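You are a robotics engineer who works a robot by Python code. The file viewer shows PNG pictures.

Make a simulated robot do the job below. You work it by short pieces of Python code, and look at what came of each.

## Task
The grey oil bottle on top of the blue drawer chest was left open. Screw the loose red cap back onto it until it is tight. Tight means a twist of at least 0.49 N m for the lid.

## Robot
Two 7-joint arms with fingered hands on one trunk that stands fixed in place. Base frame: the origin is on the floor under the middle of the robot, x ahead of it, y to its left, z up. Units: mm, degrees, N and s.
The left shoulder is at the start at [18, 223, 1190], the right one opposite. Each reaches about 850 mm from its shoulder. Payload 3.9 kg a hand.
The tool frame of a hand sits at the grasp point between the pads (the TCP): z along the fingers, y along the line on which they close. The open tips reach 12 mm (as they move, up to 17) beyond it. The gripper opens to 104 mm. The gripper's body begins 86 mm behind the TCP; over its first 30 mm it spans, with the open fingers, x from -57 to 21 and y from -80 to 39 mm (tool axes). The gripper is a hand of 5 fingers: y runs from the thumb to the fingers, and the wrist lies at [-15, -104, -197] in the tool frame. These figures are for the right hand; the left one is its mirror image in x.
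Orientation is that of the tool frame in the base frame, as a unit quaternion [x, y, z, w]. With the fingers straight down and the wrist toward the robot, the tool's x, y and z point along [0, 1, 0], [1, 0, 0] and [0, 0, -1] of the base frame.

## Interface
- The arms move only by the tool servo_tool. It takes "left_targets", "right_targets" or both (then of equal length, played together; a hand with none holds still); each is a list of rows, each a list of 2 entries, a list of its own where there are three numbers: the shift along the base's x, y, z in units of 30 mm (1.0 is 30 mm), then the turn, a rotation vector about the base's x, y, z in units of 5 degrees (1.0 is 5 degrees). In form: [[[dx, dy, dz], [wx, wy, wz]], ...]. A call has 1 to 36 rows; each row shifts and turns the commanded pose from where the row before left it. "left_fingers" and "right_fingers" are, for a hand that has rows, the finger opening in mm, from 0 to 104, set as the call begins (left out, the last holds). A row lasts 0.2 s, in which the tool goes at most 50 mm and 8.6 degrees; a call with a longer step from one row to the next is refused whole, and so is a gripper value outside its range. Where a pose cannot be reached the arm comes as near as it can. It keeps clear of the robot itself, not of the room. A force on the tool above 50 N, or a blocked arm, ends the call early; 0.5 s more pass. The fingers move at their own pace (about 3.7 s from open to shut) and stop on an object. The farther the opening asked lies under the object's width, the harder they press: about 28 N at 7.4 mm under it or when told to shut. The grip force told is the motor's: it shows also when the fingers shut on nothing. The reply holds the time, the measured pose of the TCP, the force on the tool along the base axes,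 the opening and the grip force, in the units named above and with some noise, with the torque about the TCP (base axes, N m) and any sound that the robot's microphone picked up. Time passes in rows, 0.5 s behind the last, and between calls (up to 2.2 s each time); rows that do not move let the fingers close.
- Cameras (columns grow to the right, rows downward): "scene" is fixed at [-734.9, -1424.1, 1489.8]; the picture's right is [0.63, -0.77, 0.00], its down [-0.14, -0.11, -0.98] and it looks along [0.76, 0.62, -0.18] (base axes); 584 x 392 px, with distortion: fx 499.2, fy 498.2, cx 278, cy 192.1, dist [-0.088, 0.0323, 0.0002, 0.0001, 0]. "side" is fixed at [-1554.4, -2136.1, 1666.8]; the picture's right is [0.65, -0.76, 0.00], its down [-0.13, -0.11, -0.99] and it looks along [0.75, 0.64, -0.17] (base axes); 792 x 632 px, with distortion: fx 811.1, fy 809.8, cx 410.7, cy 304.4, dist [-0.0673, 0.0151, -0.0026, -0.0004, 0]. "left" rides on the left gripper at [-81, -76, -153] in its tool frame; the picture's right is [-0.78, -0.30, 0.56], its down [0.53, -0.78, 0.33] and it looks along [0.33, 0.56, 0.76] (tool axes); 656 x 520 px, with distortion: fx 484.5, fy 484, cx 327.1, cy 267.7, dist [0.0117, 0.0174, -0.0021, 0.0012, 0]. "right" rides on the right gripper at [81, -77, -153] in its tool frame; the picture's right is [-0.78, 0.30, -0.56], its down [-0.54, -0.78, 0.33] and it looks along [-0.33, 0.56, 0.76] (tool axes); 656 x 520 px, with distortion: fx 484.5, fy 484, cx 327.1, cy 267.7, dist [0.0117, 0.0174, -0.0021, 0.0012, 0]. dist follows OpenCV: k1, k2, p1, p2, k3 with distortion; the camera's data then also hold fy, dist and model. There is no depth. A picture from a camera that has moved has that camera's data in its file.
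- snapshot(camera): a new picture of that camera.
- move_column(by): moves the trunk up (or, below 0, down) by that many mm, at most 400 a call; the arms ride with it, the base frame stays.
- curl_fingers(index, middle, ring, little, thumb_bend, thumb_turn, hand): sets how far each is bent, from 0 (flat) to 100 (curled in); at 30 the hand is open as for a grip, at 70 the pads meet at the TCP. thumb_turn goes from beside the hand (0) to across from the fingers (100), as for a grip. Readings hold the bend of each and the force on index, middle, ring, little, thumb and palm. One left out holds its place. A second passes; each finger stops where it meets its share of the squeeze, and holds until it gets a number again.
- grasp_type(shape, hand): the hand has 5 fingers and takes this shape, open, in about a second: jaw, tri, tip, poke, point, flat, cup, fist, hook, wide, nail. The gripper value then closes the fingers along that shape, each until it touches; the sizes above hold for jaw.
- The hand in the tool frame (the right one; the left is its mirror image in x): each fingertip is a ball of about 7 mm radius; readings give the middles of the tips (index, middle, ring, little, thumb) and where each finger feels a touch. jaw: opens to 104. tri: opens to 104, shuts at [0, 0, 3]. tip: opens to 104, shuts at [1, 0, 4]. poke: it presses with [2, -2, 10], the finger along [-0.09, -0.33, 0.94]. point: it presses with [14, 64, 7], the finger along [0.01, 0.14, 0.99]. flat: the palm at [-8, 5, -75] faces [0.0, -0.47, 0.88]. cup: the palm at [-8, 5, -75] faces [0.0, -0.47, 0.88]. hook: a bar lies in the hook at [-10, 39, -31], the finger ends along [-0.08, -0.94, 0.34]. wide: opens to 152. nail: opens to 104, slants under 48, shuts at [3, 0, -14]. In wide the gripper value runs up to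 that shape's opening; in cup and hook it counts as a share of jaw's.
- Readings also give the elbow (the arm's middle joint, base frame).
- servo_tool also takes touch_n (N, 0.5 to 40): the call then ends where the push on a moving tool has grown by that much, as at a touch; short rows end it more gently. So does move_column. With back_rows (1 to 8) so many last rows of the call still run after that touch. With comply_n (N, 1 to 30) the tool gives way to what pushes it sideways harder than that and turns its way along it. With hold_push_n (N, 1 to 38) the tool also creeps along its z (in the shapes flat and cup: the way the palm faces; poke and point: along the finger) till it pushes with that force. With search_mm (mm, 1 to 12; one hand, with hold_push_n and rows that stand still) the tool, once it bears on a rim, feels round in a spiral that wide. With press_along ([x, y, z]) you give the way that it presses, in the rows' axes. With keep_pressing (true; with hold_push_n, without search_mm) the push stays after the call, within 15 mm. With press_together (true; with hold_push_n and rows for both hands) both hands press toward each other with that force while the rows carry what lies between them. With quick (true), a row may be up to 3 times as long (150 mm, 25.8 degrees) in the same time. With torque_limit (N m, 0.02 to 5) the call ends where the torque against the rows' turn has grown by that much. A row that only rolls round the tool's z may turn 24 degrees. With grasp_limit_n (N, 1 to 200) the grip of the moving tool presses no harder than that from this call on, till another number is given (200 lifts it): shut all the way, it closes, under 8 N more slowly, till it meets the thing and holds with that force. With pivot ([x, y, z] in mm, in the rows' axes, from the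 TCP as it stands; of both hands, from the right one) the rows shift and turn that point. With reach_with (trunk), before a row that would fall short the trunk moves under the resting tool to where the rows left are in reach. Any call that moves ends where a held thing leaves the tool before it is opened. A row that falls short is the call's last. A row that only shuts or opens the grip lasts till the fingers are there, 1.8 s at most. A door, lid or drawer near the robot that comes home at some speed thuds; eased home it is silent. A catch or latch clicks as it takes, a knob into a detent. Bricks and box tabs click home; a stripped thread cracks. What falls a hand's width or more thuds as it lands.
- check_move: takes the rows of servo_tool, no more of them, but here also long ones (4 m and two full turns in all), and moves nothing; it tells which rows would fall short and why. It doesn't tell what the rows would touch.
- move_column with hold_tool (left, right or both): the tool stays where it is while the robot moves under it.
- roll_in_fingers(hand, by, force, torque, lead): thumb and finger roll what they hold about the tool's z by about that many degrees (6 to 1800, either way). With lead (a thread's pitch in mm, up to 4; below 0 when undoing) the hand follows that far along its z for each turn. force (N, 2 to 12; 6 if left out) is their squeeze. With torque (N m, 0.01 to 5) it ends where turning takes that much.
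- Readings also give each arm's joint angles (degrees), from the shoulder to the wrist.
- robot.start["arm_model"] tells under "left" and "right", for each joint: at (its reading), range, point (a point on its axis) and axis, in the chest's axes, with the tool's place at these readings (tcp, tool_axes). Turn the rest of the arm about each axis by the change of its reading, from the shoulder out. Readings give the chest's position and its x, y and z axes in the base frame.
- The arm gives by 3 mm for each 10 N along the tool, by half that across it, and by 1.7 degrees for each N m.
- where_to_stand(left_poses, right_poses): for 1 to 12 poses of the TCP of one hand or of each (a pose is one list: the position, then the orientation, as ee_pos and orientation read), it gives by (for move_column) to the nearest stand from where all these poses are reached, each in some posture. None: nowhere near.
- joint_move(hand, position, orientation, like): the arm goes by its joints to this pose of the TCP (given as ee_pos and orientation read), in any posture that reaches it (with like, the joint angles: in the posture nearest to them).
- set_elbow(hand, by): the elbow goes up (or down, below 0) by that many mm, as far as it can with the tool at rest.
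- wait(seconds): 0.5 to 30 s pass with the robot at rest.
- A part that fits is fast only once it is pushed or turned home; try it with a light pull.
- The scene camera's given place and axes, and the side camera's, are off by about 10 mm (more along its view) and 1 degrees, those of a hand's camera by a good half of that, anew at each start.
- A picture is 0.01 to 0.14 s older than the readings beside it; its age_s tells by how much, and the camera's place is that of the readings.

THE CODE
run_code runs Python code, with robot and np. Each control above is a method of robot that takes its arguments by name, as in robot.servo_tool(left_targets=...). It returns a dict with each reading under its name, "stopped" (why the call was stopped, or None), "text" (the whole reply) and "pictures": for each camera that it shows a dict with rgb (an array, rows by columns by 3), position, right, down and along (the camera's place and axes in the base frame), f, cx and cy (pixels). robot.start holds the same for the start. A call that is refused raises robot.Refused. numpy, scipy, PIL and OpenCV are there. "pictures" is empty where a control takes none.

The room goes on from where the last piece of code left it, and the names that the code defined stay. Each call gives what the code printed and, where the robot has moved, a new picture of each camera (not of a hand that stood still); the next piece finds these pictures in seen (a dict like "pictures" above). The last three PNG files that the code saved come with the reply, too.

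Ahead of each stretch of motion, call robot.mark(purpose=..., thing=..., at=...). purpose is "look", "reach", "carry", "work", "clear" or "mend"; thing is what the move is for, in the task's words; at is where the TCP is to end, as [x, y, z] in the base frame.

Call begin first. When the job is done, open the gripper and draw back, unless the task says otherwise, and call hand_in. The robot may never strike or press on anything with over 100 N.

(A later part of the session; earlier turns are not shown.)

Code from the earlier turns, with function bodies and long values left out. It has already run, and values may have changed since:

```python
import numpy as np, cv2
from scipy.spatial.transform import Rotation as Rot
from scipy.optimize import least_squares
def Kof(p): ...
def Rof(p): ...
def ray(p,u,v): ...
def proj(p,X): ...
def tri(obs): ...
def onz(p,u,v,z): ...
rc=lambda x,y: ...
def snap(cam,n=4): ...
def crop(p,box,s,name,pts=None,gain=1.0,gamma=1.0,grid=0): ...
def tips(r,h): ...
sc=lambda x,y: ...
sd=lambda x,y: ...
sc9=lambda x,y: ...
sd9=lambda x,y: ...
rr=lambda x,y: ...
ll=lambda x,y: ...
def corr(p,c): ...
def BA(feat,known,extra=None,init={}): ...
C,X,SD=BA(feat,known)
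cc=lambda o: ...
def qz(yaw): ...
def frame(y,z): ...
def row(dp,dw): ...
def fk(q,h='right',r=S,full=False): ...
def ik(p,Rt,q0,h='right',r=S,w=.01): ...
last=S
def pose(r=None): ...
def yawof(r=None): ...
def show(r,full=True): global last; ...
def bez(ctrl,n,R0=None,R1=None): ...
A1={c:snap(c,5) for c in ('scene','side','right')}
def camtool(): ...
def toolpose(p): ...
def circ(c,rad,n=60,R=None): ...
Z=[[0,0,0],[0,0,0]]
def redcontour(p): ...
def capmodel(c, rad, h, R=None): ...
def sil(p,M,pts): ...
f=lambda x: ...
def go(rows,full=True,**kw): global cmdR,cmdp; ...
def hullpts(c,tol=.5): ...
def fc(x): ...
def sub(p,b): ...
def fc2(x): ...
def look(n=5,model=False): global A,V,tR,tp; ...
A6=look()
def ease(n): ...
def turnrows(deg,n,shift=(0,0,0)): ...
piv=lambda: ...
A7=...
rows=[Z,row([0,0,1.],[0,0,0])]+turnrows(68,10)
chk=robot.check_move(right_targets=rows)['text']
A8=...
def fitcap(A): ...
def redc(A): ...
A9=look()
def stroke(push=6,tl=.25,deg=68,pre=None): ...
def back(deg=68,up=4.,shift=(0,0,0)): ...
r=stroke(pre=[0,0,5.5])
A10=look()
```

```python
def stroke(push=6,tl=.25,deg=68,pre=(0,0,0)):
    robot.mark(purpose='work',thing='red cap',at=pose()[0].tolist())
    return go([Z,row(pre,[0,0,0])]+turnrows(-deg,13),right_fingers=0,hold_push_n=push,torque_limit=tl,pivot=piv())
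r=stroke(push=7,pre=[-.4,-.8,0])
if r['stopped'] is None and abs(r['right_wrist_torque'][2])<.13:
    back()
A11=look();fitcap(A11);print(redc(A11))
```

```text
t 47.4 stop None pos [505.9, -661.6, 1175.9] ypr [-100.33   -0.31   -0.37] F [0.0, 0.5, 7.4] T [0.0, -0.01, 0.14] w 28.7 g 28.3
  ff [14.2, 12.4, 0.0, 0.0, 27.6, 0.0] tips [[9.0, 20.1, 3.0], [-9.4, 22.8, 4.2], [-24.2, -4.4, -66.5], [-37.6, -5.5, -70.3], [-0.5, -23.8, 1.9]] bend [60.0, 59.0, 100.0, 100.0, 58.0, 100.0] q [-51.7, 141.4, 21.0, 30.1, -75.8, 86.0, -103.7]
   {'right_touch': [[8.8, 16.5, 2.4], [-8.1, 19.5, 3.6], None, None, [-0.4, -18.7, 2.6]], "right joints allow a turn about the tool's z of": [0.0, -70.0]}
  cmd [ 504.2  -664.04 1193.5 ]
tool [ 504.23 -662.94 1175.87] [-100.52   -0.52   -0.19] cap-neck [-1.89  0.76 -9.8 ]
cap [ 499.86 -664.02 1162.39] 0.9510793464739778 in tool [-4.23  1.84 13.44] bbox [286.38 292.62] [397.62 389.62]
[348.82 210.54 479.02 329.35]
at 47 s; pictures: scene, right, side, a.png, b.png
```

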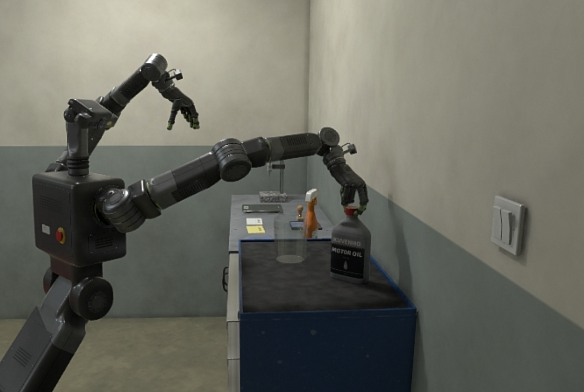

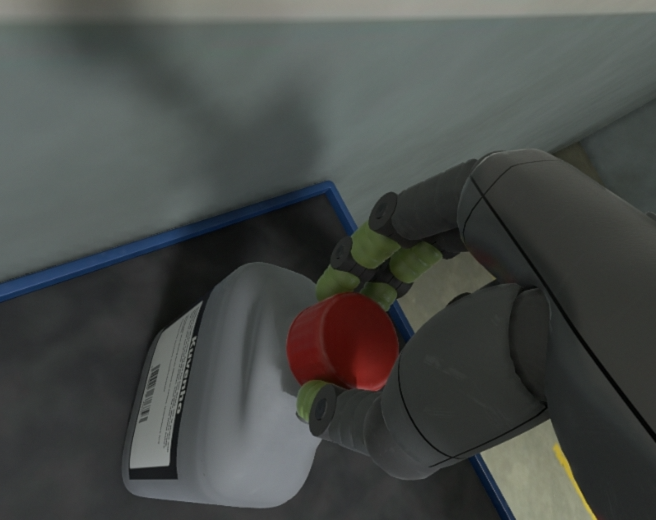

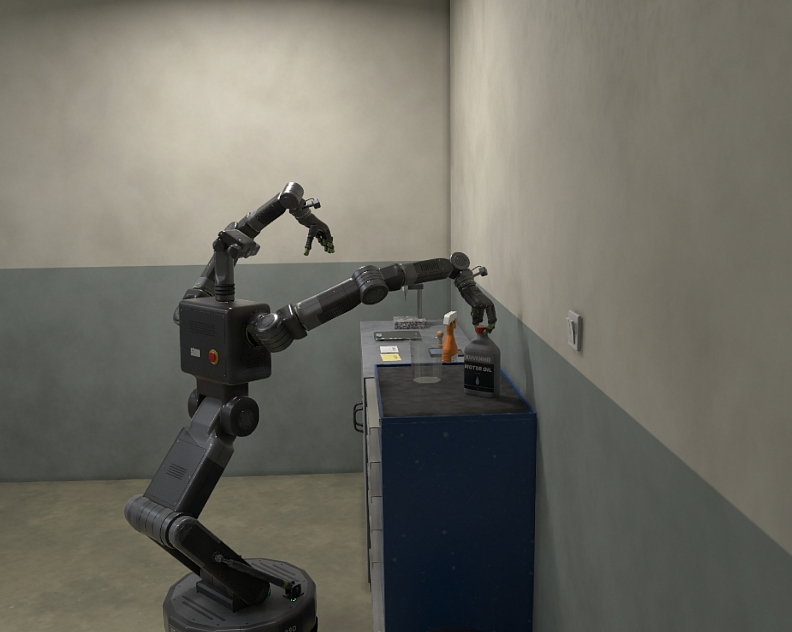

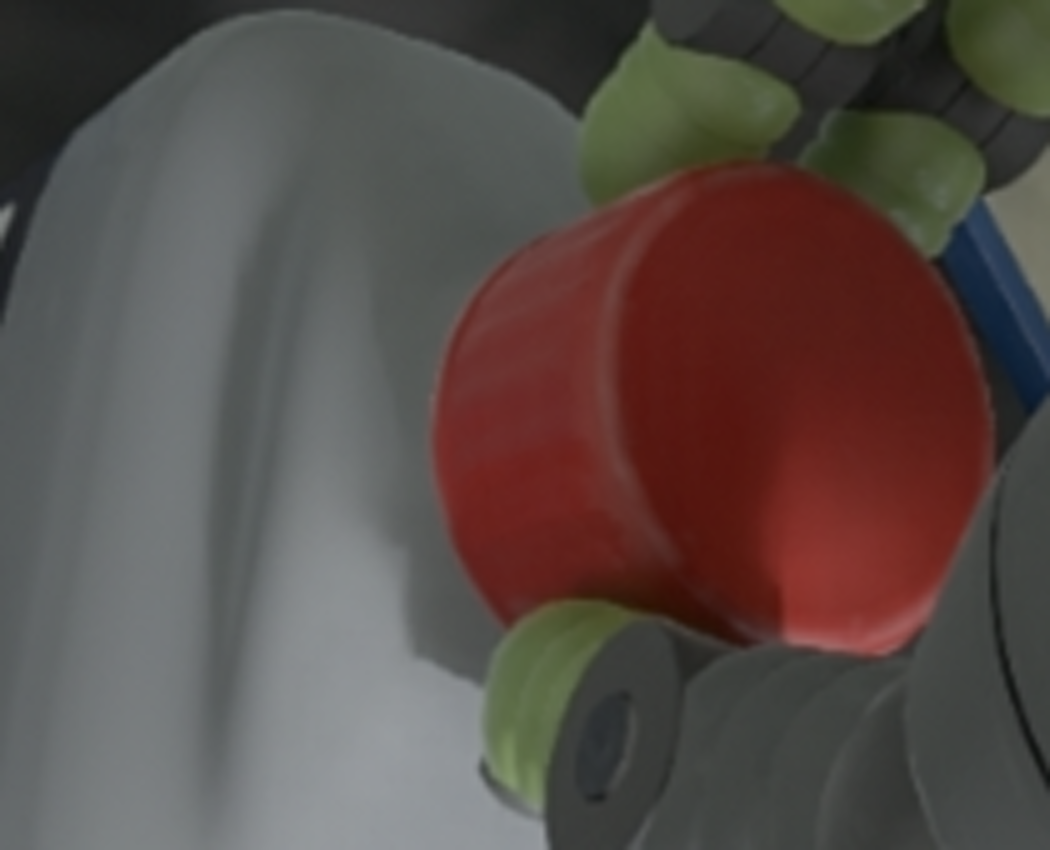

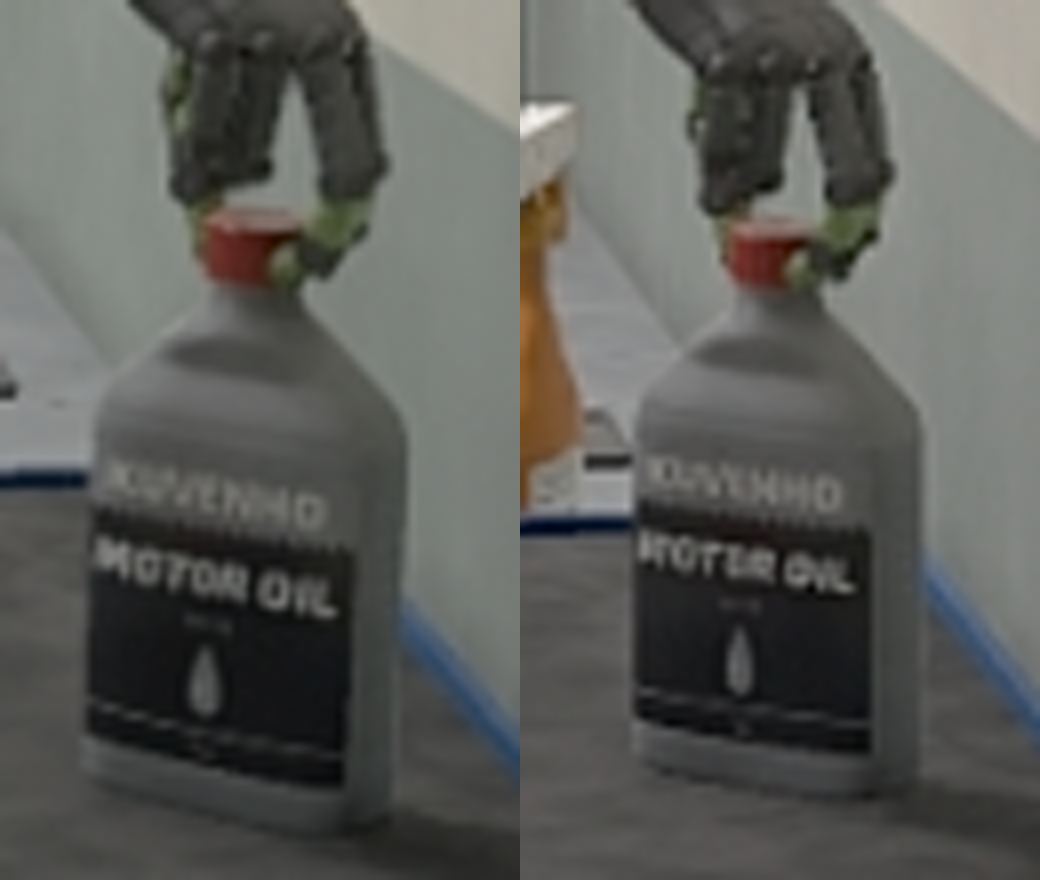

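```python
def az(a,b): d=b-a;return np.degrees(np.arctan2(d[1],d[0])),np.linalg.norm(d),(a+b)/2
for nm,Ax,t1,t2,b1,b2 in(('A7',A7,(175,303),(209,491),(132,340),(156,489)),('A11',A11,(203,302),(177,479),(162,331),(130,478))):
    v=corr(Ax['right'],C['right'])
    print(nm,az(onz(v,*t2,1075),onz(v,*t1,1075)),az(onz(v,*b2,978),onz(v,*b1,978)))
print('jug handle',tri([cc(rr(650,617)),(corr(A1['right'],C['right']),135,50)]))
print('jug rim',[onz(*cc(rr(*u)),1095).round(0) for u in((590,312),(570,400),(610,490),(700,520),(750,570))])
r=last
print(r['left_ee_pos'],r['left_joint angles'],r['chest position'])
Lp=np.array(r['left_ee_pos']);LR=Rot.from_quat(r['left_orientation'])
def Lframe(a,pitch=0):
    a=np.radians(a);return frame([-np.sin(a),np.cos(a),0],[np.cos(a),np.sin(a),-np.tan(np.radians(pitch))])
B=np.array([355,-480.])
for a in(-90,-80,-70):
    RL=Lframe(a);g=np.r_[B,1075]+RL.apply([0,0,-17]);pre=g+RL.apply([0,0,-85])
    rows,pts=bez([Lp,pre+RL.apply([0,0,-120]),pre],18,LR,RL)
    print(a,g,robot.check_move(left_targets=rows+[row(g-pre,[0,0,0])])['text'])
    q=np.array(r['left_joint angles']);Rk=LR
    for k,(rw,pt) in enumerate(zip(rows+[Z],list(pts[1:])+[g])):
        Rk=Rot.from_rotvec(np.radians(5*np.array(rw[1],float)))*Rk
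        q,e=ik(pt,Rk,q,'left',r)
        if k%6==0: print('  ',q.round(0),round(e,1),fk(q,'left',r,True)[2][[3,5]].round(0).tolist())
```

```text
A7 (np.float64(-62.24425541110883), np.float64(97.56942743900862), array([ 523.48, -652.34, 1075.  ])) (np.float64(-61.944393044986825), np.float64(99.35335509413652), array([ 522.9 , -652.68,  978.  ]))
A11 (np.float64(-81.70575872997564), np.float64(90.29237481585093), array([ 526.17, -656.08, 1075.  ])) (np.float64(-83.63282874139432), np.float64(97.1359045647579), array([ 524.42, -660.35,  978.  ]))
jug handle (array([ 489.85, -492.79,  989.81]), [0.5, 0.5])
jug rim [array([ 570., -346., 1095.]), array([ 511., -357., 1095.]), array([ 478., -397., 1095.]), array([ 496., -452., 1095.]), array([ 487., -491., 1095.])]
[364.7, -63.4, 1402.9] [142.6, 1.8, -75.8, 67.3, 97.7, -108.6, 68.6] [-21.2, -2.1, 1189.8]
-90 [ 355. -463. 1075.] left hand would fall short: row 19 (row 19: the arm would meet the robot's body; short by 54.0 mm and 0.0 degrees; no clear posture reaches the last pose from here; with reach_with the robot looks for a place from which the rows are in reach)
left fingertips at the last pose, as now bent (base frame): [[413.0, -463.0, 1081.0], [414.0, -464.0, 1064.0], [415.0, -460.0, 1047.0], [411.0, -441.0, 1032.0], [296.0, -462.0, 1075.0]]
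   [ 142.    1.  -76.   68.   98. -108.   70.] 0.0 [[224.0, 213.0, 1446.0], [260.0, -48.0, 1596.0]]
   [124.   9. -76. 102.  84. -80. 110.] 0.0 [[292.0, 258.0, 1369.0], [256.0, -36.0, 1433.0]]
   [ 83.  -3. -91. 108.   9. -61. 159.] 0.0 [[342.0, 185.0, 1140.0], [251.0, -104.0, 1149.0]]
   [ 62. -23. -89.  75. -24. -41. 172.] 38.2 [[275.0, 77.0, 1044.0], [261.0, -225.0, 1060.0]]
-80 [ 352.05 -463.26 1075.  ] left hand would fall short: row 19 (row 19: the arm would meet the robot's body; short by 83.0 mm and 0.0 degrees; no clear posture reaches the last pose from here; with reach_with the robot looks for a place from which the rows are in reach)
left fingertips at the last pose, as now bent (base frame): [[409.0, -454.0, 1082.0], [410.0, -454.0, 1065.0], [411.0, -450.0, 1048.0], [404.0, -432.0, 1033.0], [294.0, -473.0, 1076.0]]
   [ 142.    1.  -76.   68.   98. -108.   70.] 0.0 [[224.0, 213.0, 1446.0], [259.0, -48.0, 1596.0]]
   [127.   8. -76. 105.  83. -83. 116.] 0.0 [[284.0, 251.0, 1382.0], [231.0, -43.0, 1431.0]]
   [ 91. -10. -97. 111.   8. -77. 172.] 0.0 [[338.0, 145.0, 1181.0], [199.0, -123.0, 1148.0]]
   [ 60. -23. -90.  78. -27. -52. 172.] 58.7 [[269.0, 77.0, 1034.0], [236.0, -224.0, 1056.0]]
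-70 [ 349.19 -464.03 1075.  ] left hand would fall short: row 15, 16, 17, 18, 19 (row 15: the arm would meet the robot's body; short by 5.0 mm and 1.0 degrees; no clear posture reaches the last pose from here; with reach_with the robot looks for a place from which the rows are in reach)
left fingertips at the last pose, as now bent (base frame): [[404.0, -444.0, 1082.0], [406.0, -445.0, 1065.0], [405.0, -441.0, 1048.0], [396.0, -424.0, 1033.0], [294.0, -484.0, 1076.0]]
   [ 142.    1.  -76.   68.   98. -108.   70.] 0.0 [[223.0, 213.0, 1446.0], [259.0, -48.0, 1596.0]]
   [130.   6. -77. 106.  83. -85. 122.] 0.0 [[274.0, 240.0, 1395.0], [206.0, -53.0, 1429.0]]
   [ 88. -19. -96. 110.   7. -93. 172.] 0.0 [[322.0, 99.0, 1167.0], [150.0, -149.0, 1146.0]]
   [ 56. -23. -90.  81. -31. -61. 171.] 83.7 [[259.0, 77.0, 1019.0], [216.0, -222.0, 1050.0]]
at 47 s; pictures: scene, side
```

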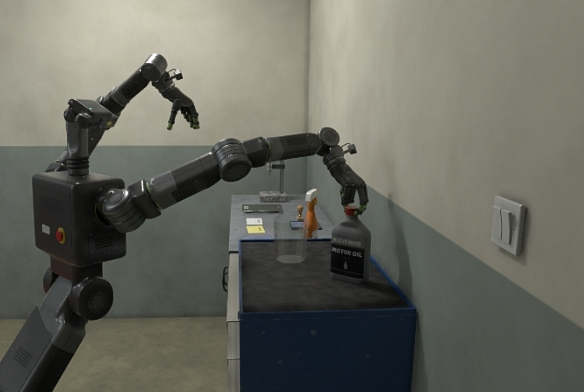

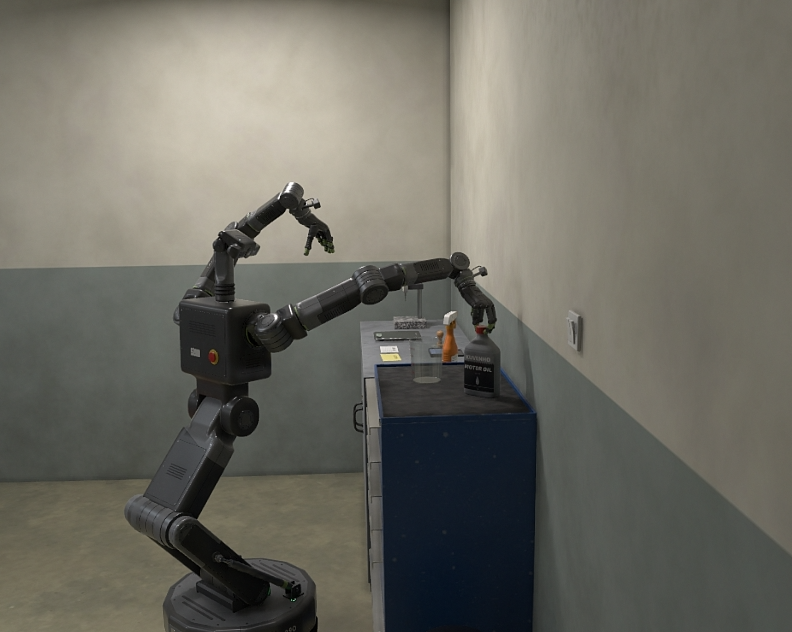

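```python
for B in([360,-440],[365,-420],[370,-400],[375,-380]):
  for a in(-90,-100,-110):
    RL=Lframe(a);g=np.r_[B,1085]+RL.apply([0,0,-20]);pre=g+RL.apply([0,0,-80])
    rows,pts=bez([Lp,pre+RL.apply([0,0,-100]),pre],18,LR,RL)
    t=robot.check_move(left_targets=rows+[row((g-pre)/4,[0,0,0])]*4)['text'].split('\n')[0][:130]
    q=np.array(r['left_joint angles']);Rk=LR
    for k,(rw,pt) in enumerate(zip(rows+[Z],list(pts[1:])+[g])):
        Rk=Rot.from_rotvec(np.radians(5*np.array(rw[1],float)))*Rk
        if k%3==0: q,e=ik(pt,Rk,q,'left',r)
    print(B,a,t,q.round(0),round(e,1),fk(q,'left',r,True)[2][[3,5]].round(0).tolist())
```

```text
[360, -440] -90 left hand would fall short: row 22 (row 22: the arm would meet the robot's body; short by 9.0 mm and 0.0 degrees; the last pose is [ 62. -23. -87.  77. -23. -44. 170.] 0.0 [[275.0, 78.0, 1043.0], [256.0, -223.0, 1070.0]]
[360, -440] -100 every row is in reach [ 50. -22. -72.  75. -10. -26. 139.] 0.0 [[245.0, 82.0, 997.0], [295.0, -208.0, 1070.0]]
[360, -440] -110 every row is in reach [ 54. -21. -71.  69.  24. -14. 110.] 0.0 [[261.0, 88.0, 1013.0], [336.0, -200.0, 1070.0]]
[365, -420] -90 every row is in reach [ 60. -19. -86.  81. -22. -44. 167.] 0.0 [[278.0, 97.0, 1032.0], [261.0, -203.0, 1070.0]]
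[365, -420] -100 every row is in reach [ 50. -19. -71.  79.  -7. -26. 136.] 0.0 [[249.0, 100.0, 990.0], [300.0, -188.0, 1070.0]]
[365, -420] -110 every row is in reach [ 54. -18. -70.  73.  26. -16. 108.] 0.0 [[266.0, 106.0, 1007.0], [341.0, -180.0, 1070.0]]
[370, -400] -90 every row is in reach [ 58. -16. -84.  86. -22. -44. 163.] 0.0 [[279.0, 116.0, 1020.0], [266.0, -183.0, 1070.0]]
[370, -400] -100 every row is in reach [ 49. -15. -71.  83.  -4. -27. 133.] 0.0 [[252.0, 118.0, 983.0], [305.0, -168.0, 1070.0]]
[370, -400] -110 every row is in reach [ 54. -14. -70.  77.  28. -16. 107.] 0.0 [[270.0, 125.0, 1001.0], [346.0, -160.0, 1070.0]]
[375, -380] -90 every row is in reach [ 56. -12. -81.  90. -21. -44. 160.] 0.0 [[279.0, 134.0, 1009.0], [271.0, -163.0, 1070.0]]
[375, -380] -100 every row is in reach [ 48. -12. -70.  87.  -1. -27. 130.] 0.0 [[254.0, 135.0, 978.0], [310.0, -148.0, 1070.0]]
[375, -380] -110 every row is in reach [ 53. -11. -69.  81.  31. -17. 105.] 0.0 [[273.0, 144.0, 997.0], [351.0, -140.0, 1070.0]]
at 47 s; pictures: scene, side
```

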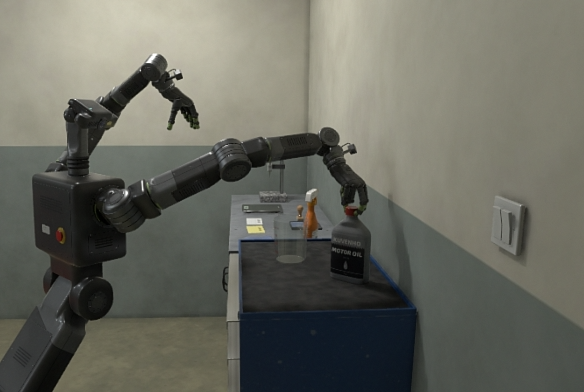

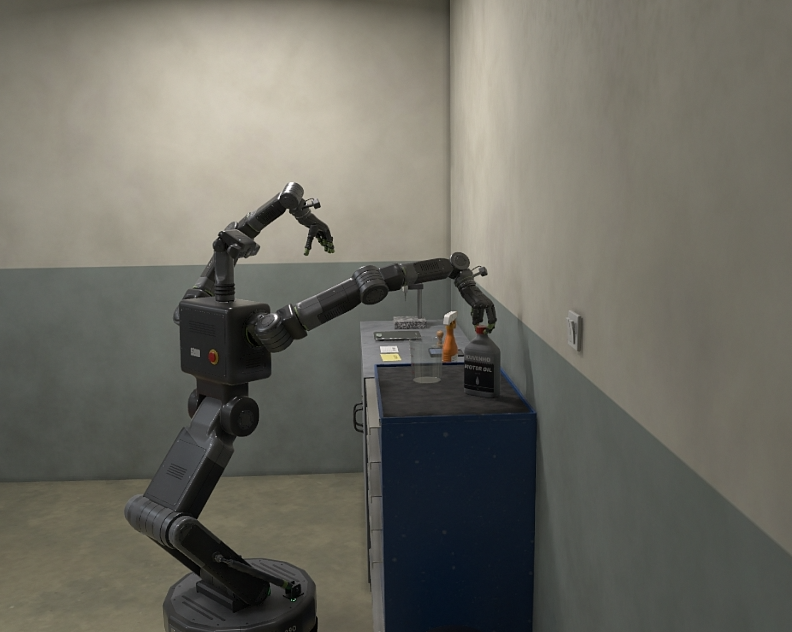

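```python
home=np.array([503.,-662.5])
B=np.array([365,-420.]);aB=-97.
RL=Lframe(aB);gL=np.r_[B,1085]+RL.apply([0,0,-20]);preL=gL+RL.apply([0,0,-85])
p=np.array([504.6,-662.5,1196.])
lift=[row([0,0,30*k],[0,0,0]) for k in ease(6)]
rowsR,ptsR=bez([p,[385,-600,1196],[*B,1196]],22,qz(-100.5),qz(-114))
rowsL,ptsL=bez([Lp,preL+RL.apply([0,0,-110]),preL],22,LR,RL)
c1=robot.check_move(right_targets=lift+rowsR+[Z]*2+[row([0,0,0],[0,0,-10])]*6,left_targets=[Z]*6+rowsL+[row((gL-preL)/2,[0,0,0])]*2+[Z]*6)['text'];print(c1)
c2=robot.check_move(right_targets=lift+rowsR+[Z]*2+[row([0,0,0],[0,0,-10])]*3,left_targets=[Z]*6+rowsL+[row((gL-preL)/2,[0,0,0])]*2+[Z]*3)['text'];print(c2)
if c2.startswith('every'):
    robot.mark(purpose='carry',thing='grey oil bottle',at=[365.,-420.,1196.])
    r=go(lift)
    if r['stopped'] is None and -14<r['right_ft_force'][2]<-3 and r['right_width']>26:
        r=go(rowsR,left_targets=rowsL,left_fingers=80)
        print(r['text'])
```

```text
right hand would fall short: row 35, 36 (row 35: joint 2, 6 at its end (1 is at the shoulder); short by 4.0 mm and 11.0 degrees; another posture of the arm reaches the last pose; with reach_with the robot looks for a place from which the rows are in reach)
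left fingertips at the last pose, as now bent (base frame): [[424.0, -407.0, 1092.0], [425.0, -409.0, 1075.0], [426.0, -405.0, 1058.0], [425.0, -385.0, 1043.0], [308.0, -392.0, 1086.0]]
right fingertips at the last pose, as now bent (base frame): [[347.0, -431.0, 1199.0], [343.0, -412.0, 1198.0], [367.0, -394.0, 1268.0], [367.0, -382.0, 1273.0], [390.0, -417.0, 1200.0]]
every row is in reach
left fingertips at the last pose, as now bent (base frame): [[424.0, -407.0, 1092.0], [425.0, -409.0, 1075.0], [426.0, -405.0, 1058.0], [425.0, -385.0, 1043.0], [308.0, -392.0, 1086.0]]
right fingertips at the last pose, as now bent (base frame): [[355.0, -439.0, 1199.0], [342.0, -425.0, 1198.0], [355.0, -397.0, 1268.0], [348.0, -387.0, 1273.0], [385.0, -406.0, 1200.0]]
t 49.3 stop None pos [507.2, -662.5, 1201.7] ypr [-100.55    0.     -0.  ] F [-0.2, 0.5, -7.9] T [0.01, 0.0, 0.0] w 27.3 g 28.3
  ff [13.4, 14.2, 0.1, 0.0, 26.4, 0.1] tips [[9.3, 21.5, 3.2], [-8.1, 21.6, 3.9], [-24.2, -4.4, -66.5], [-37.6, -5.5, -70.3], [3.0, -24.0, 2.7]] bend [60.0, 58.0, 100.0, 100.0, 56.0, 99.0] q [-55.6, 144.7, 22.1, 17.8, -73.5, 89.8, -111.2]
   {'right_touch': [[8.6, 17.3, 3.6], [-6.7, 17.8, 4.0], None, None, [3.4, -19.7, 3.3]], "right joints allow a turn about the tool's z of": [0.0, -70.0]}
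  cmd [ 504.2  -664.04 1223.5 ]
t 54.9 stop None pos [366.6, -420.5, 1201.8] ypr [-114.01    0.16   -0.2 ] F [0.4, 0.0, -8.5] T [-0.04, -0.03, -0.02] w 25.5 g 28.2
  ff [13.3, 15.3, 0.0, 0.0, 26.3, 0.0] tips [[8.2, 20.3, 4.6], [-9.4, 21.3, 3.4], [-24.2, -4.4, -66.5], [-37.6, -5.5, -70.3], [-0.9, -24.8, 2.6]] bend [60.0, 58.0, 100.0, 100.0, 57.0, 100.0] q [-14.9, 142.0, 21.4, 98.9, -67.5, 107.5, -45.2]
   {'right_touch': [[6.6, 17.7, 4.6], [-8.7, 18.9, 3.4], None, None, [-1.2, -20.0, 2.8]], "left joints allow a turn about the tool's z of": [30.0, -170.0], "right joints allow a turn about the tool's z of": [30.0, -120.0]}
  cmd [ 364.6  -421.54 1223.5 ]
time_s: 54.9
left_ee_pos: [377.7, -313.2, 1085.9]
left_orientation: [0.529, 0.471, -0.528, 0.469]
left_ft_force: [0.1, 0.2, -0.2]
left_wrist_torque: [-0.01, -0.01, 0.01]
left_width: 78.6
left_gripper_force: 0.0
left_shape: jaw
left_bend: [39.0, 40.0, 39.0, 42.0, 40.0, 99.0]
left_finger forces: [0.0, 0.1, 0.1, 0.1, 0.1, 0.1]
left_fingertips: [[-6.4, 46.6, 3.7], [11.6, 47.6, 4.8], [26.6, 48.0, 0.8], [41.9, 45.0, -12.9], [-0.1, -48.1, 3.3]]
left_joint angles: [57.2, -1.7, -79.3, 98.1, -12.1, -35.1, 154.4]
left_elbow: [291.6, 193.0, 1005.3]
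right_ee_pos: [366.6, -420.5, 1201.8]
right_orientation: [0.978, -0.208, -0.001, 0.002]
right_ft_force: [0.4, 0.0, -8.5]
right_wrist_torque: [-0.04, -0.03, -0.02]
right_width: 25.5
right_gripper_force: 28.2
right_shape: tri
right_bend: [60.0, 58.0, 100.0, 100.0, 57.0, 100.0]
right_finger forces: [13.3, 15.3, 0.0, 0.0, 26.3, 0.0]
right_fingertips: [[8.2, 20.3, 4.6], [-9.4, 21.3, 3.4], [-24.2, -4.4, -66.5], [-37.6, -5.5, -70.3], [-0.9, -24.8, 2.6]]
right_touch: [[6.6, 17.7, 4.6], [-8.7, 18.9, 3.4], -, -, [-1.2, -20.0, 2.8]]
right_joint angles: [-14.9, 142.0, 21.4, 98.9, -67.5, 107.5, -45.2]
right_elbow: [110.3, -420.3, 1435.6]
left joints allow a turn about the tool's z of: [30.0, -170.0]
right joints allow a turn about the tool's z of: [30.0, -120.0]
trunk travel left (down, up): [-305.0, 87.0]
chest position: [-20.9, -3.3, 1189.5]
chest axes: [[0.9996, 0.0001, -0.03], [0.0, 1.0, 0.0027], [0.03, -0.0027, 0.9995]]
at 55 s; pictures: scene, right, left, side
```

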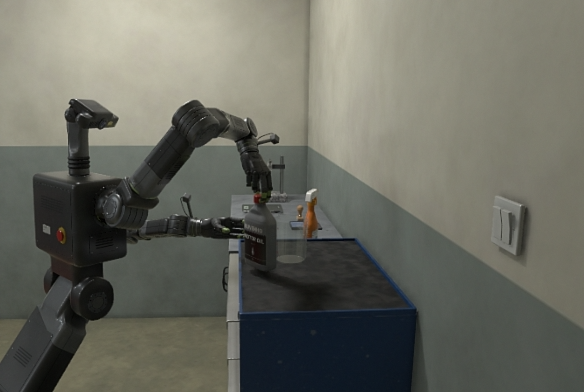

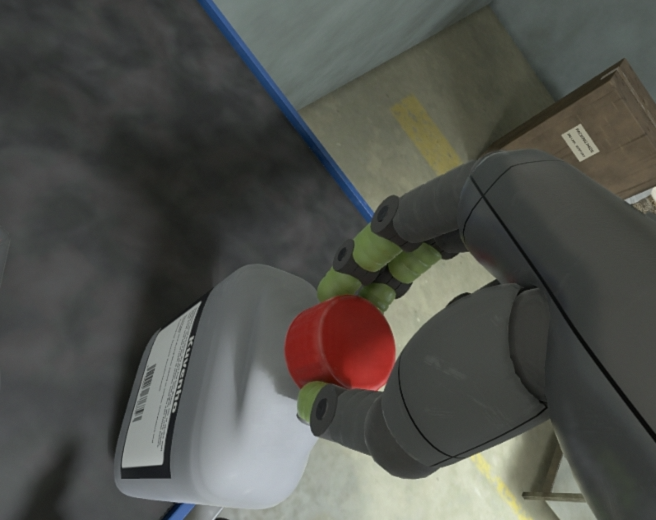

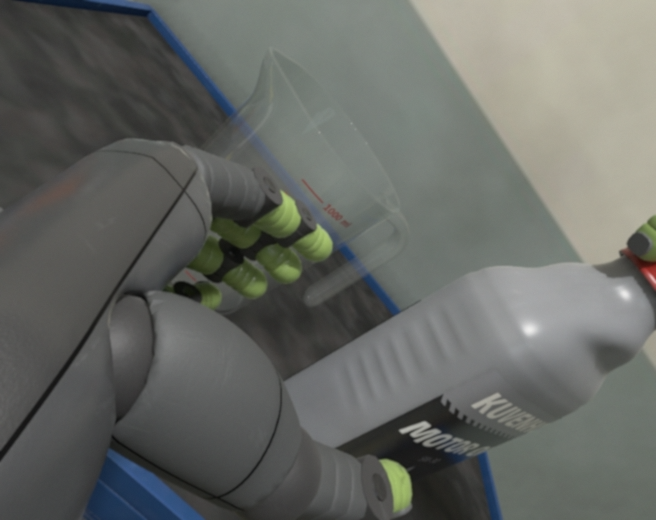

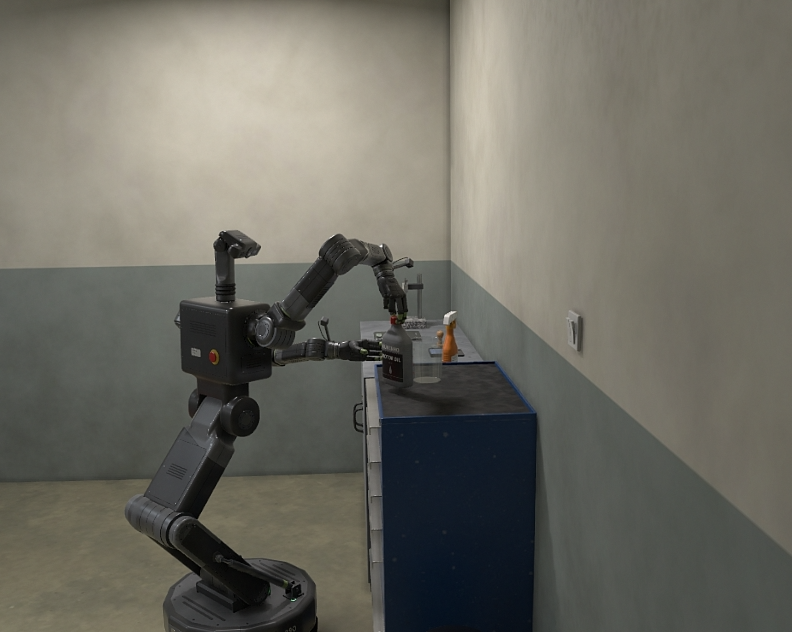

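```python
A12={c:snap(c,3) for c in ('scene','side','right','left')}
V={c:corr(A12[c],C[c]) for c in A12}
cp=fitcap(A12)
v=V['right'];print(az(onz(v,170,478,1099),onz(v,203,301,1099)),az(onz(v,121,478,1002),onz(v,160,330,1002)))
def bottle(c,a,z0,w=115,t=52,rr_=12,zs=(0,75,148)):
    out=[]
    for sx,sy,a0 in((1,1,0),(-1,1,90),(-1,-1,180),(1,-1,270)):
        for th in np.radians(a0+np.linspace(0,90,8)): out.append([sx*(w/2-rr_)+rr_*np.cos(th),sy*(t/2-rr_)+rr_*np.sin(th),0])
    out=np.array(out);out=np.vstack([out]+[np.linspace(out[i*8-1],out[i*8%32],14) for i in range(1,5)])
    o=Rot.from_euler('z',a,degrees=True).apply(out)
    return np.vstack([o+[c[0],c[1],z0+z] for z in zs])
M=bottle(cp[:2],-98,cp[2]-202.5)
crop(A12['left'],(200,150,656,520),3,'a.png',proj(V['left'],M))
crop(A12['right'],(80,200,440,520),3,'b.png',proj(V['right'],M))
crop(A12['scene'],(205,170,315,290),8,'c.png',proj(V['scene'],M),gamma=.7)
```

```text
cap [ 361.25 -422.41 1186.01] 0.4762208247775443 in tool [-4.25  1.18 14.79] bbox [284.62 294.88] [394.38 389.12]
(np.float64(-97.47873712181597), np.float64(90.87447933561823), array([ 389.31, -422.11, 1099.  ])) (np.float64(-99.5567515940761), np.float64(98.1723410280066), array([ 387.74, -425.53, 1002.  ]))
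at 55 s; pictures: a.png, b.png, c.png
```

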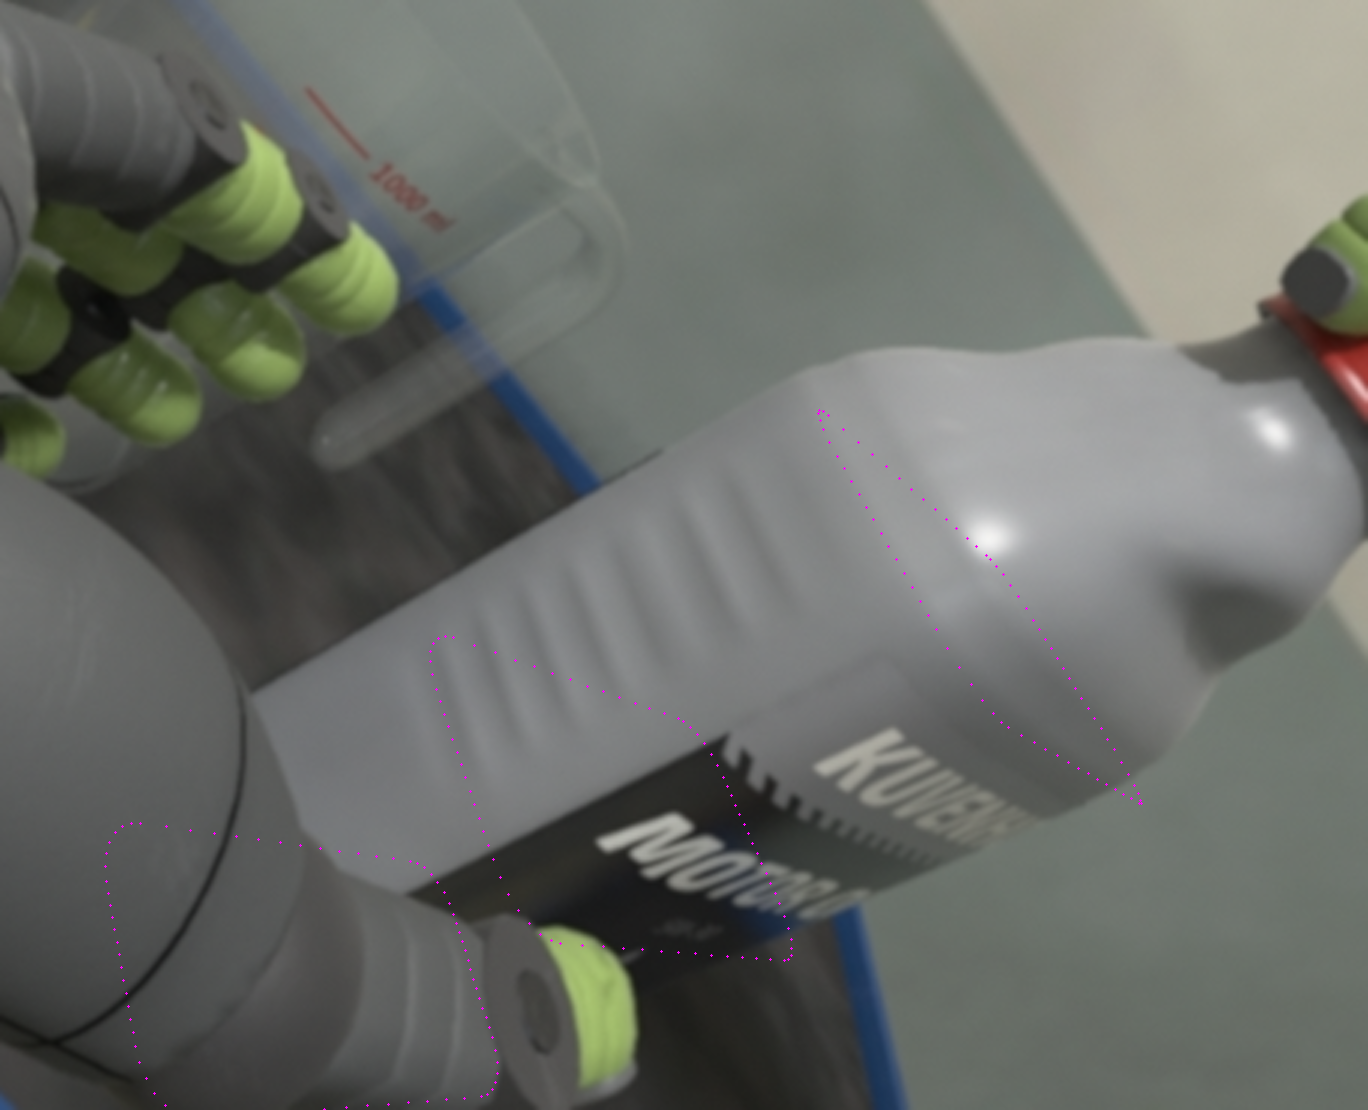

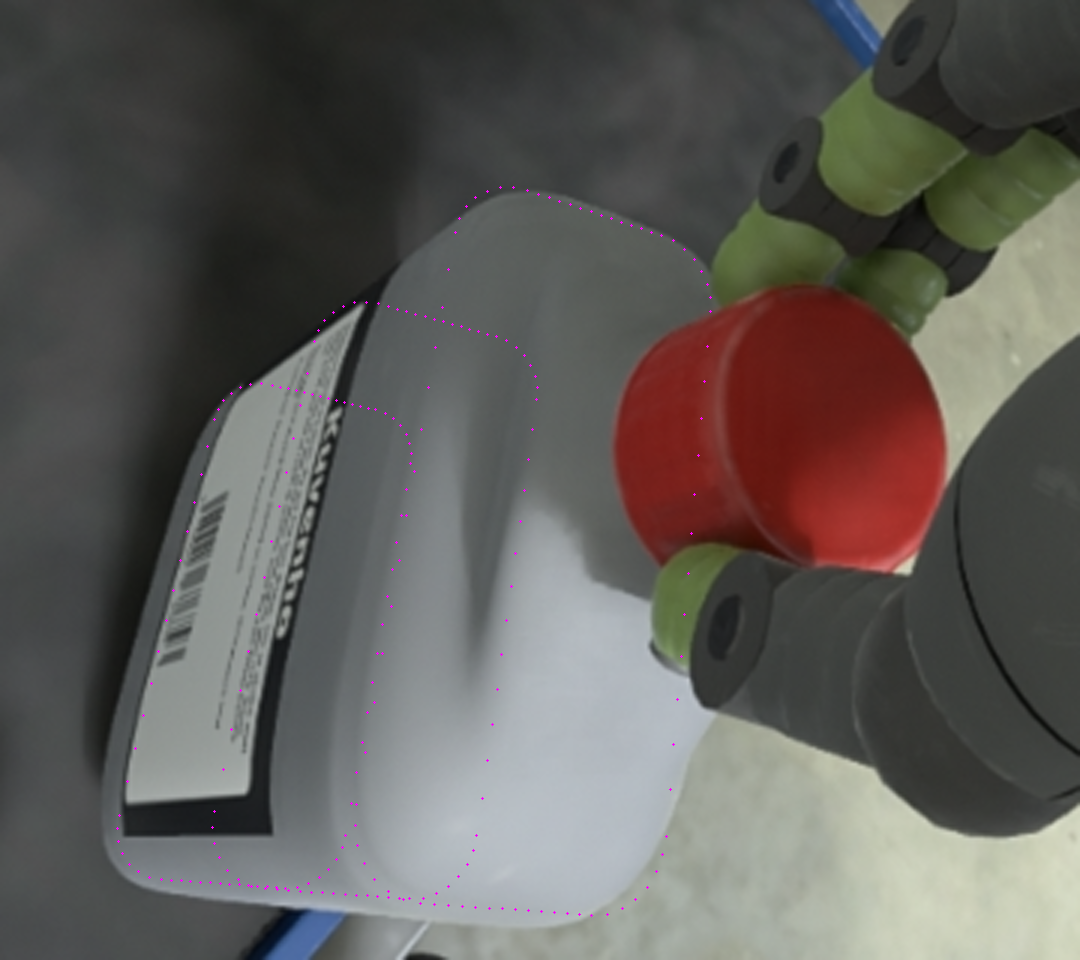

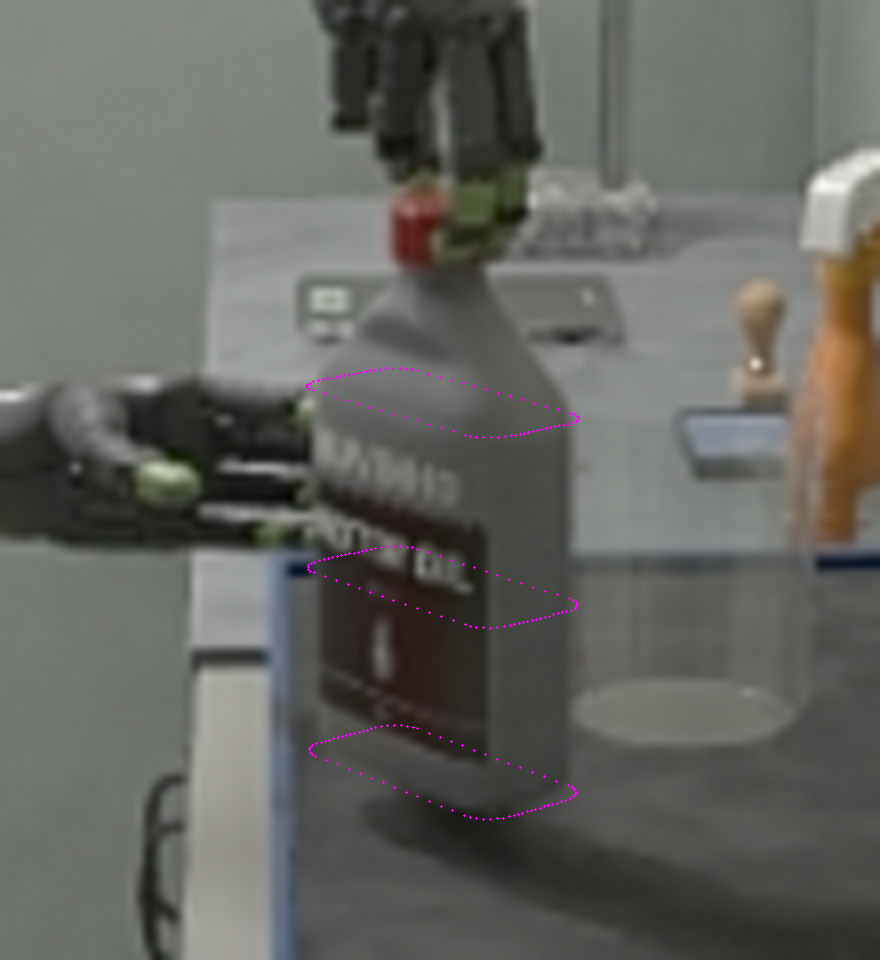

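```python
def showL(r):
    print('L pos',r['left_ee_pos'],'F',r['left_ft_force'],'T',r['left_wrist_torque'],'w',r['left_width'],'g',r['left_gripper_force'],'ff',r['left_finger forces'],'tips',r['left_fingertips'])
RL2=Lframe(-98.5);gL2=np.array([364,-420.5,1085])+RL2.apply([0,0,-18])
rowsL,_=bez([preL,gL2],9,RL,RL2)
c=robot.check_move(left_targets=rowsL)['text'];print(c)
if c.startswith('every'):
    robot.mark(purpose='reach',thing='grey oil bottle',at=gL2.tolist())
    r=show(robot.servo_tool(left_targets=rowsL,left_fingers=85));showL(r)
    if r['stopped'] is None and max(r['left_finger forces'])<1.5:
        r=show(robot.servo_tool(left_targets=[Z]*4,left_fingers=0));showL(r)
```

```text
every row is in reach
left fingertips at the last pose, as now bent (base frame): [[412.0, -411.0, 1092.0], [412.0, -411.0, 1075.0], [413.0, -407.0, 1059.0], [412.0, -394.0, 1044.0], [318.0, -396.0, 1086.0]]
t 57.0 stop None pos [366.6, -420.6, 1201.8] ypr [-114.01    0.16   -0.2 ] F [-0.6, -0.3, -8.2] T [-0.03, 0.02, 0.01] w 25.4 g 27.2
  ff [13.6, 14.1, 0.0, 0.0, 25.7, 0.0] tips [[8.2, 20.3, 4.6], [-9.4, 21.3, 3.4], [-24.2, -4.4, -66.5], [-37.6, -5.5, -70.3], [-0.4, -24.2, 2.7]] bend [60.0, 58.0, 100.0, 100.0, 56.0, 100.0] q [-14.9, 142.1, 21.5, 98.8, -67.4, 107.6, -45.2]
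   {'right_touch': [[6.7, 17.1, 3.9], [-8.0, 19.1, 4.1], None, None, [-0.1, -19.4, 3.6]], "left joints allow a turn about the tool's z of": [10.0, -110.0]}
L pos [366.4, -399.3, 1084.3] F [0.2, 0.5, -0.3] T [0.0, -0.01, -0.01] w 83.7 g 0.1 ff [0.0, 0.0, 0.0, 0.0, 0.0, 0.1] tips [[-5.8, 48.8, 3.6], [11.0, 50.4, 3.9], [27.5, 49.9, 0.4], [43.5, 48.6, -14.4], [0.3, -51.0, 3.8]]
t 59.3 stop None pos [366.6, -420.6, 1201.8] ypr [-114.01    0.16   -0.2 ] F [-0.1, -0.2, -8.2] T [-0.05, 0.06, 0.06] w 25.4 g 27.9
  ff [13.7, 14.1, 0.0, 0.0, 25.6, 0.0] tips [[8.2, 20.3, 4.6], [-9.4, 21.3, 3.4], [-24.2, -4.4, -66.5], [-37.6, -5.5, -70.3], [-0.4, -24.2, 2.7]] bend [60.0, 58.0, 100.0, 100.0, 56.0, 100.0] q [-15.0, 142.1, 21.5, 98.8, -67.4, 107.6, -45.2]
   {'left_mean force': [0.13, 0.01, -0.14], 'left_touch': [[-6.5, 28.8, 4.0], [11.4, 28.9, 3.7], [27.6, 28.0, -0.1], None, [0.0, -26.2, 3.5]], 'right_mean force': [-0.07, 0.18, -8.32], 'right_touch': [[6.7, 17.3, 4.1], [-6.7, 19.2, 3.6], None, None, [0.3, -20.5, 2.0]], "left joints allow a turn about the tool's z of": [10.0, -110.0]}
L pos [366.2, -399.1, 1084.5] F [0.6, 1.2, -0.4] T [-0.03, -0.1, -0.04] w 45.5 g 28.1 ff [14.1, 8.3, 4.1, 0.0, 26.7, 0.0] tips [[-5.8, 33.2, 4.1], [11.1, 33.4, 4.1], [27.8, 33.2, 0.5], [44.0, 41.3, -12.0], [0.3, -31.4, 2.7]]
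at 59 s; pictures: scene, left, side
```

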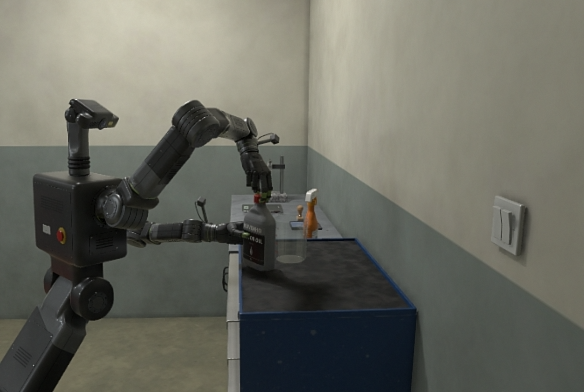

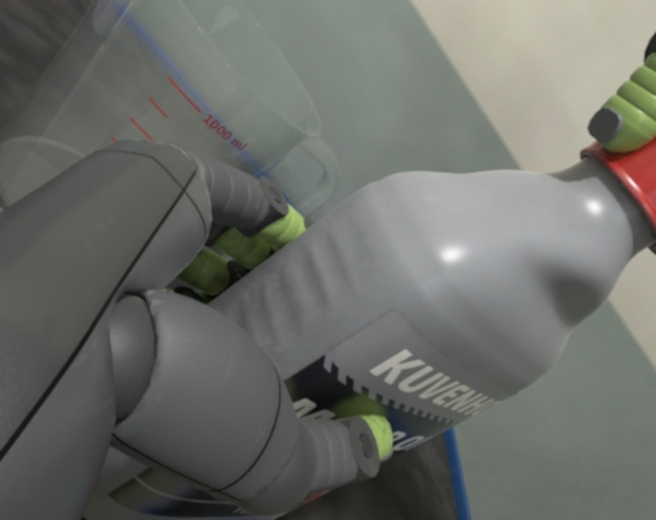

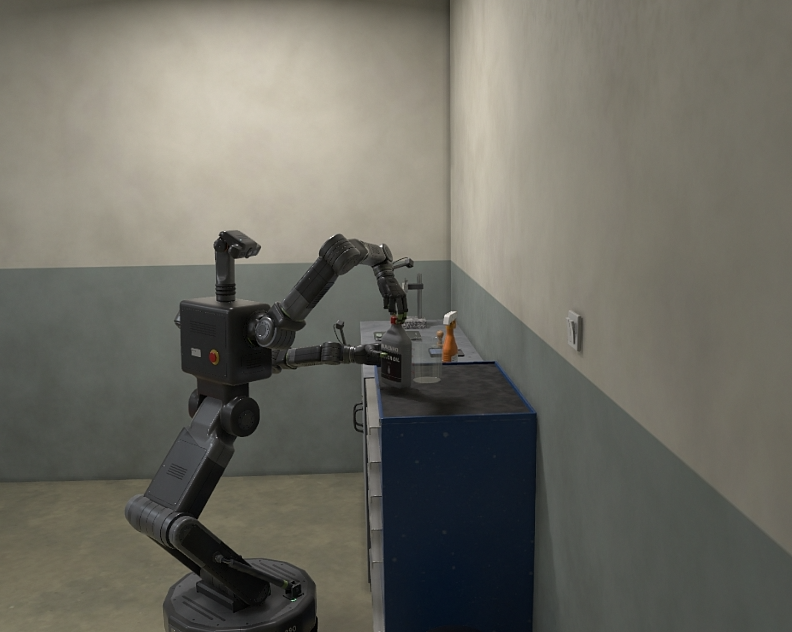

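```python
A13={c:snap(c,3) for c in ('right','left')}
rows=[row([0,0,-.02],[0,0,-2])]*18
c=robot.check_move(right_targets=rows)['text'];print(c)
if c.startswith('every'):
    robot.mark(purpose='work',thing='red cap',at=pose()[0].tolist())
    r=go(rows,torque_limit=.6,pivot=pose()[1].apply([-1.8,.4,0]).tolist());showL(r)
    A14={c:snap(c,3) for c in ('right','left')}
    crop(A13['right'],(100,230,420,520),3,'a.png',gamma=.8);crop(A14['right'],(100,230,420,520),3,'b.png',gamma=.8)
```

```text
every row is in reach
right fingertips at the last pose, as now bent (base frame): [[353.0, -437.0, 1198.0], [342.0, -423.0, 1198.0], [357.0, -396.0, 1268.0], [352.0, -385.0, 1273.0], [387.0, -408.0, 1199.0]]
t 65.4 stop stopped in row 18 (right hand): the held thing left the tool; the commanded pose is now the measured one pos [365.6, -423.2, 1203.4] ypr [-150.16   -0.03   -0.41] F [-0.8, -2.7, -0.1] T [-0.01, 0.0, 0.02] w 2.4 g 28.3
  ff [0.0, 5.4, 0.0, 0.0, 0.0, 0.1] tips [[10.2, -0.2, 0.8], [-10.2, -2.7, -1.6], [-24.2, -4.4, -66.5], [-37.6, -5.5, -70.3], [2.1, 11.1, -6.6]] bend [72.0, 74.0, 100.0, 100.0, 75.0, 100.0] q [-22.1, 147.4, 16.2, 84.0, -49.8, 115.2, -21.1]
   {'left_touch': [[-4.6, 30.3, 4.1], [11.6, 28.8, 3.6], [26.6, 27.0, -0.2], None, [-0.9, -27.3, 3.2]], 'right_touch': [None, [-7.4, 0.3, -3.2], None, None, None], "right joints allow a turn about the tool's z of": [0.0, -160.0], 'stopped in row 18 (right hand)': 'the held thing left the tool; the commanded pose is now the measured one'}
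  cmd [ 364.6  -421.54 1223.14]
L pos [372.3, -395.6, 1077.5] F [1.9, 1.8, -1.6] T [-0.03, 0.2, 0.03] w 45.0 g 28.2 ff [16.6, 8.4, 3.7, 0.0, 26.7, 0.0] tips [[-3.7, 34.3, 3.3], [11.9, 33.1, 3.8], [27.3, 32.2, -0.2], [44.0, 41.3, -12.0], [-1.9, -31.1, 2.7]]
at 65 s; pictures: scene, right, left, side, a.png, b.png
```

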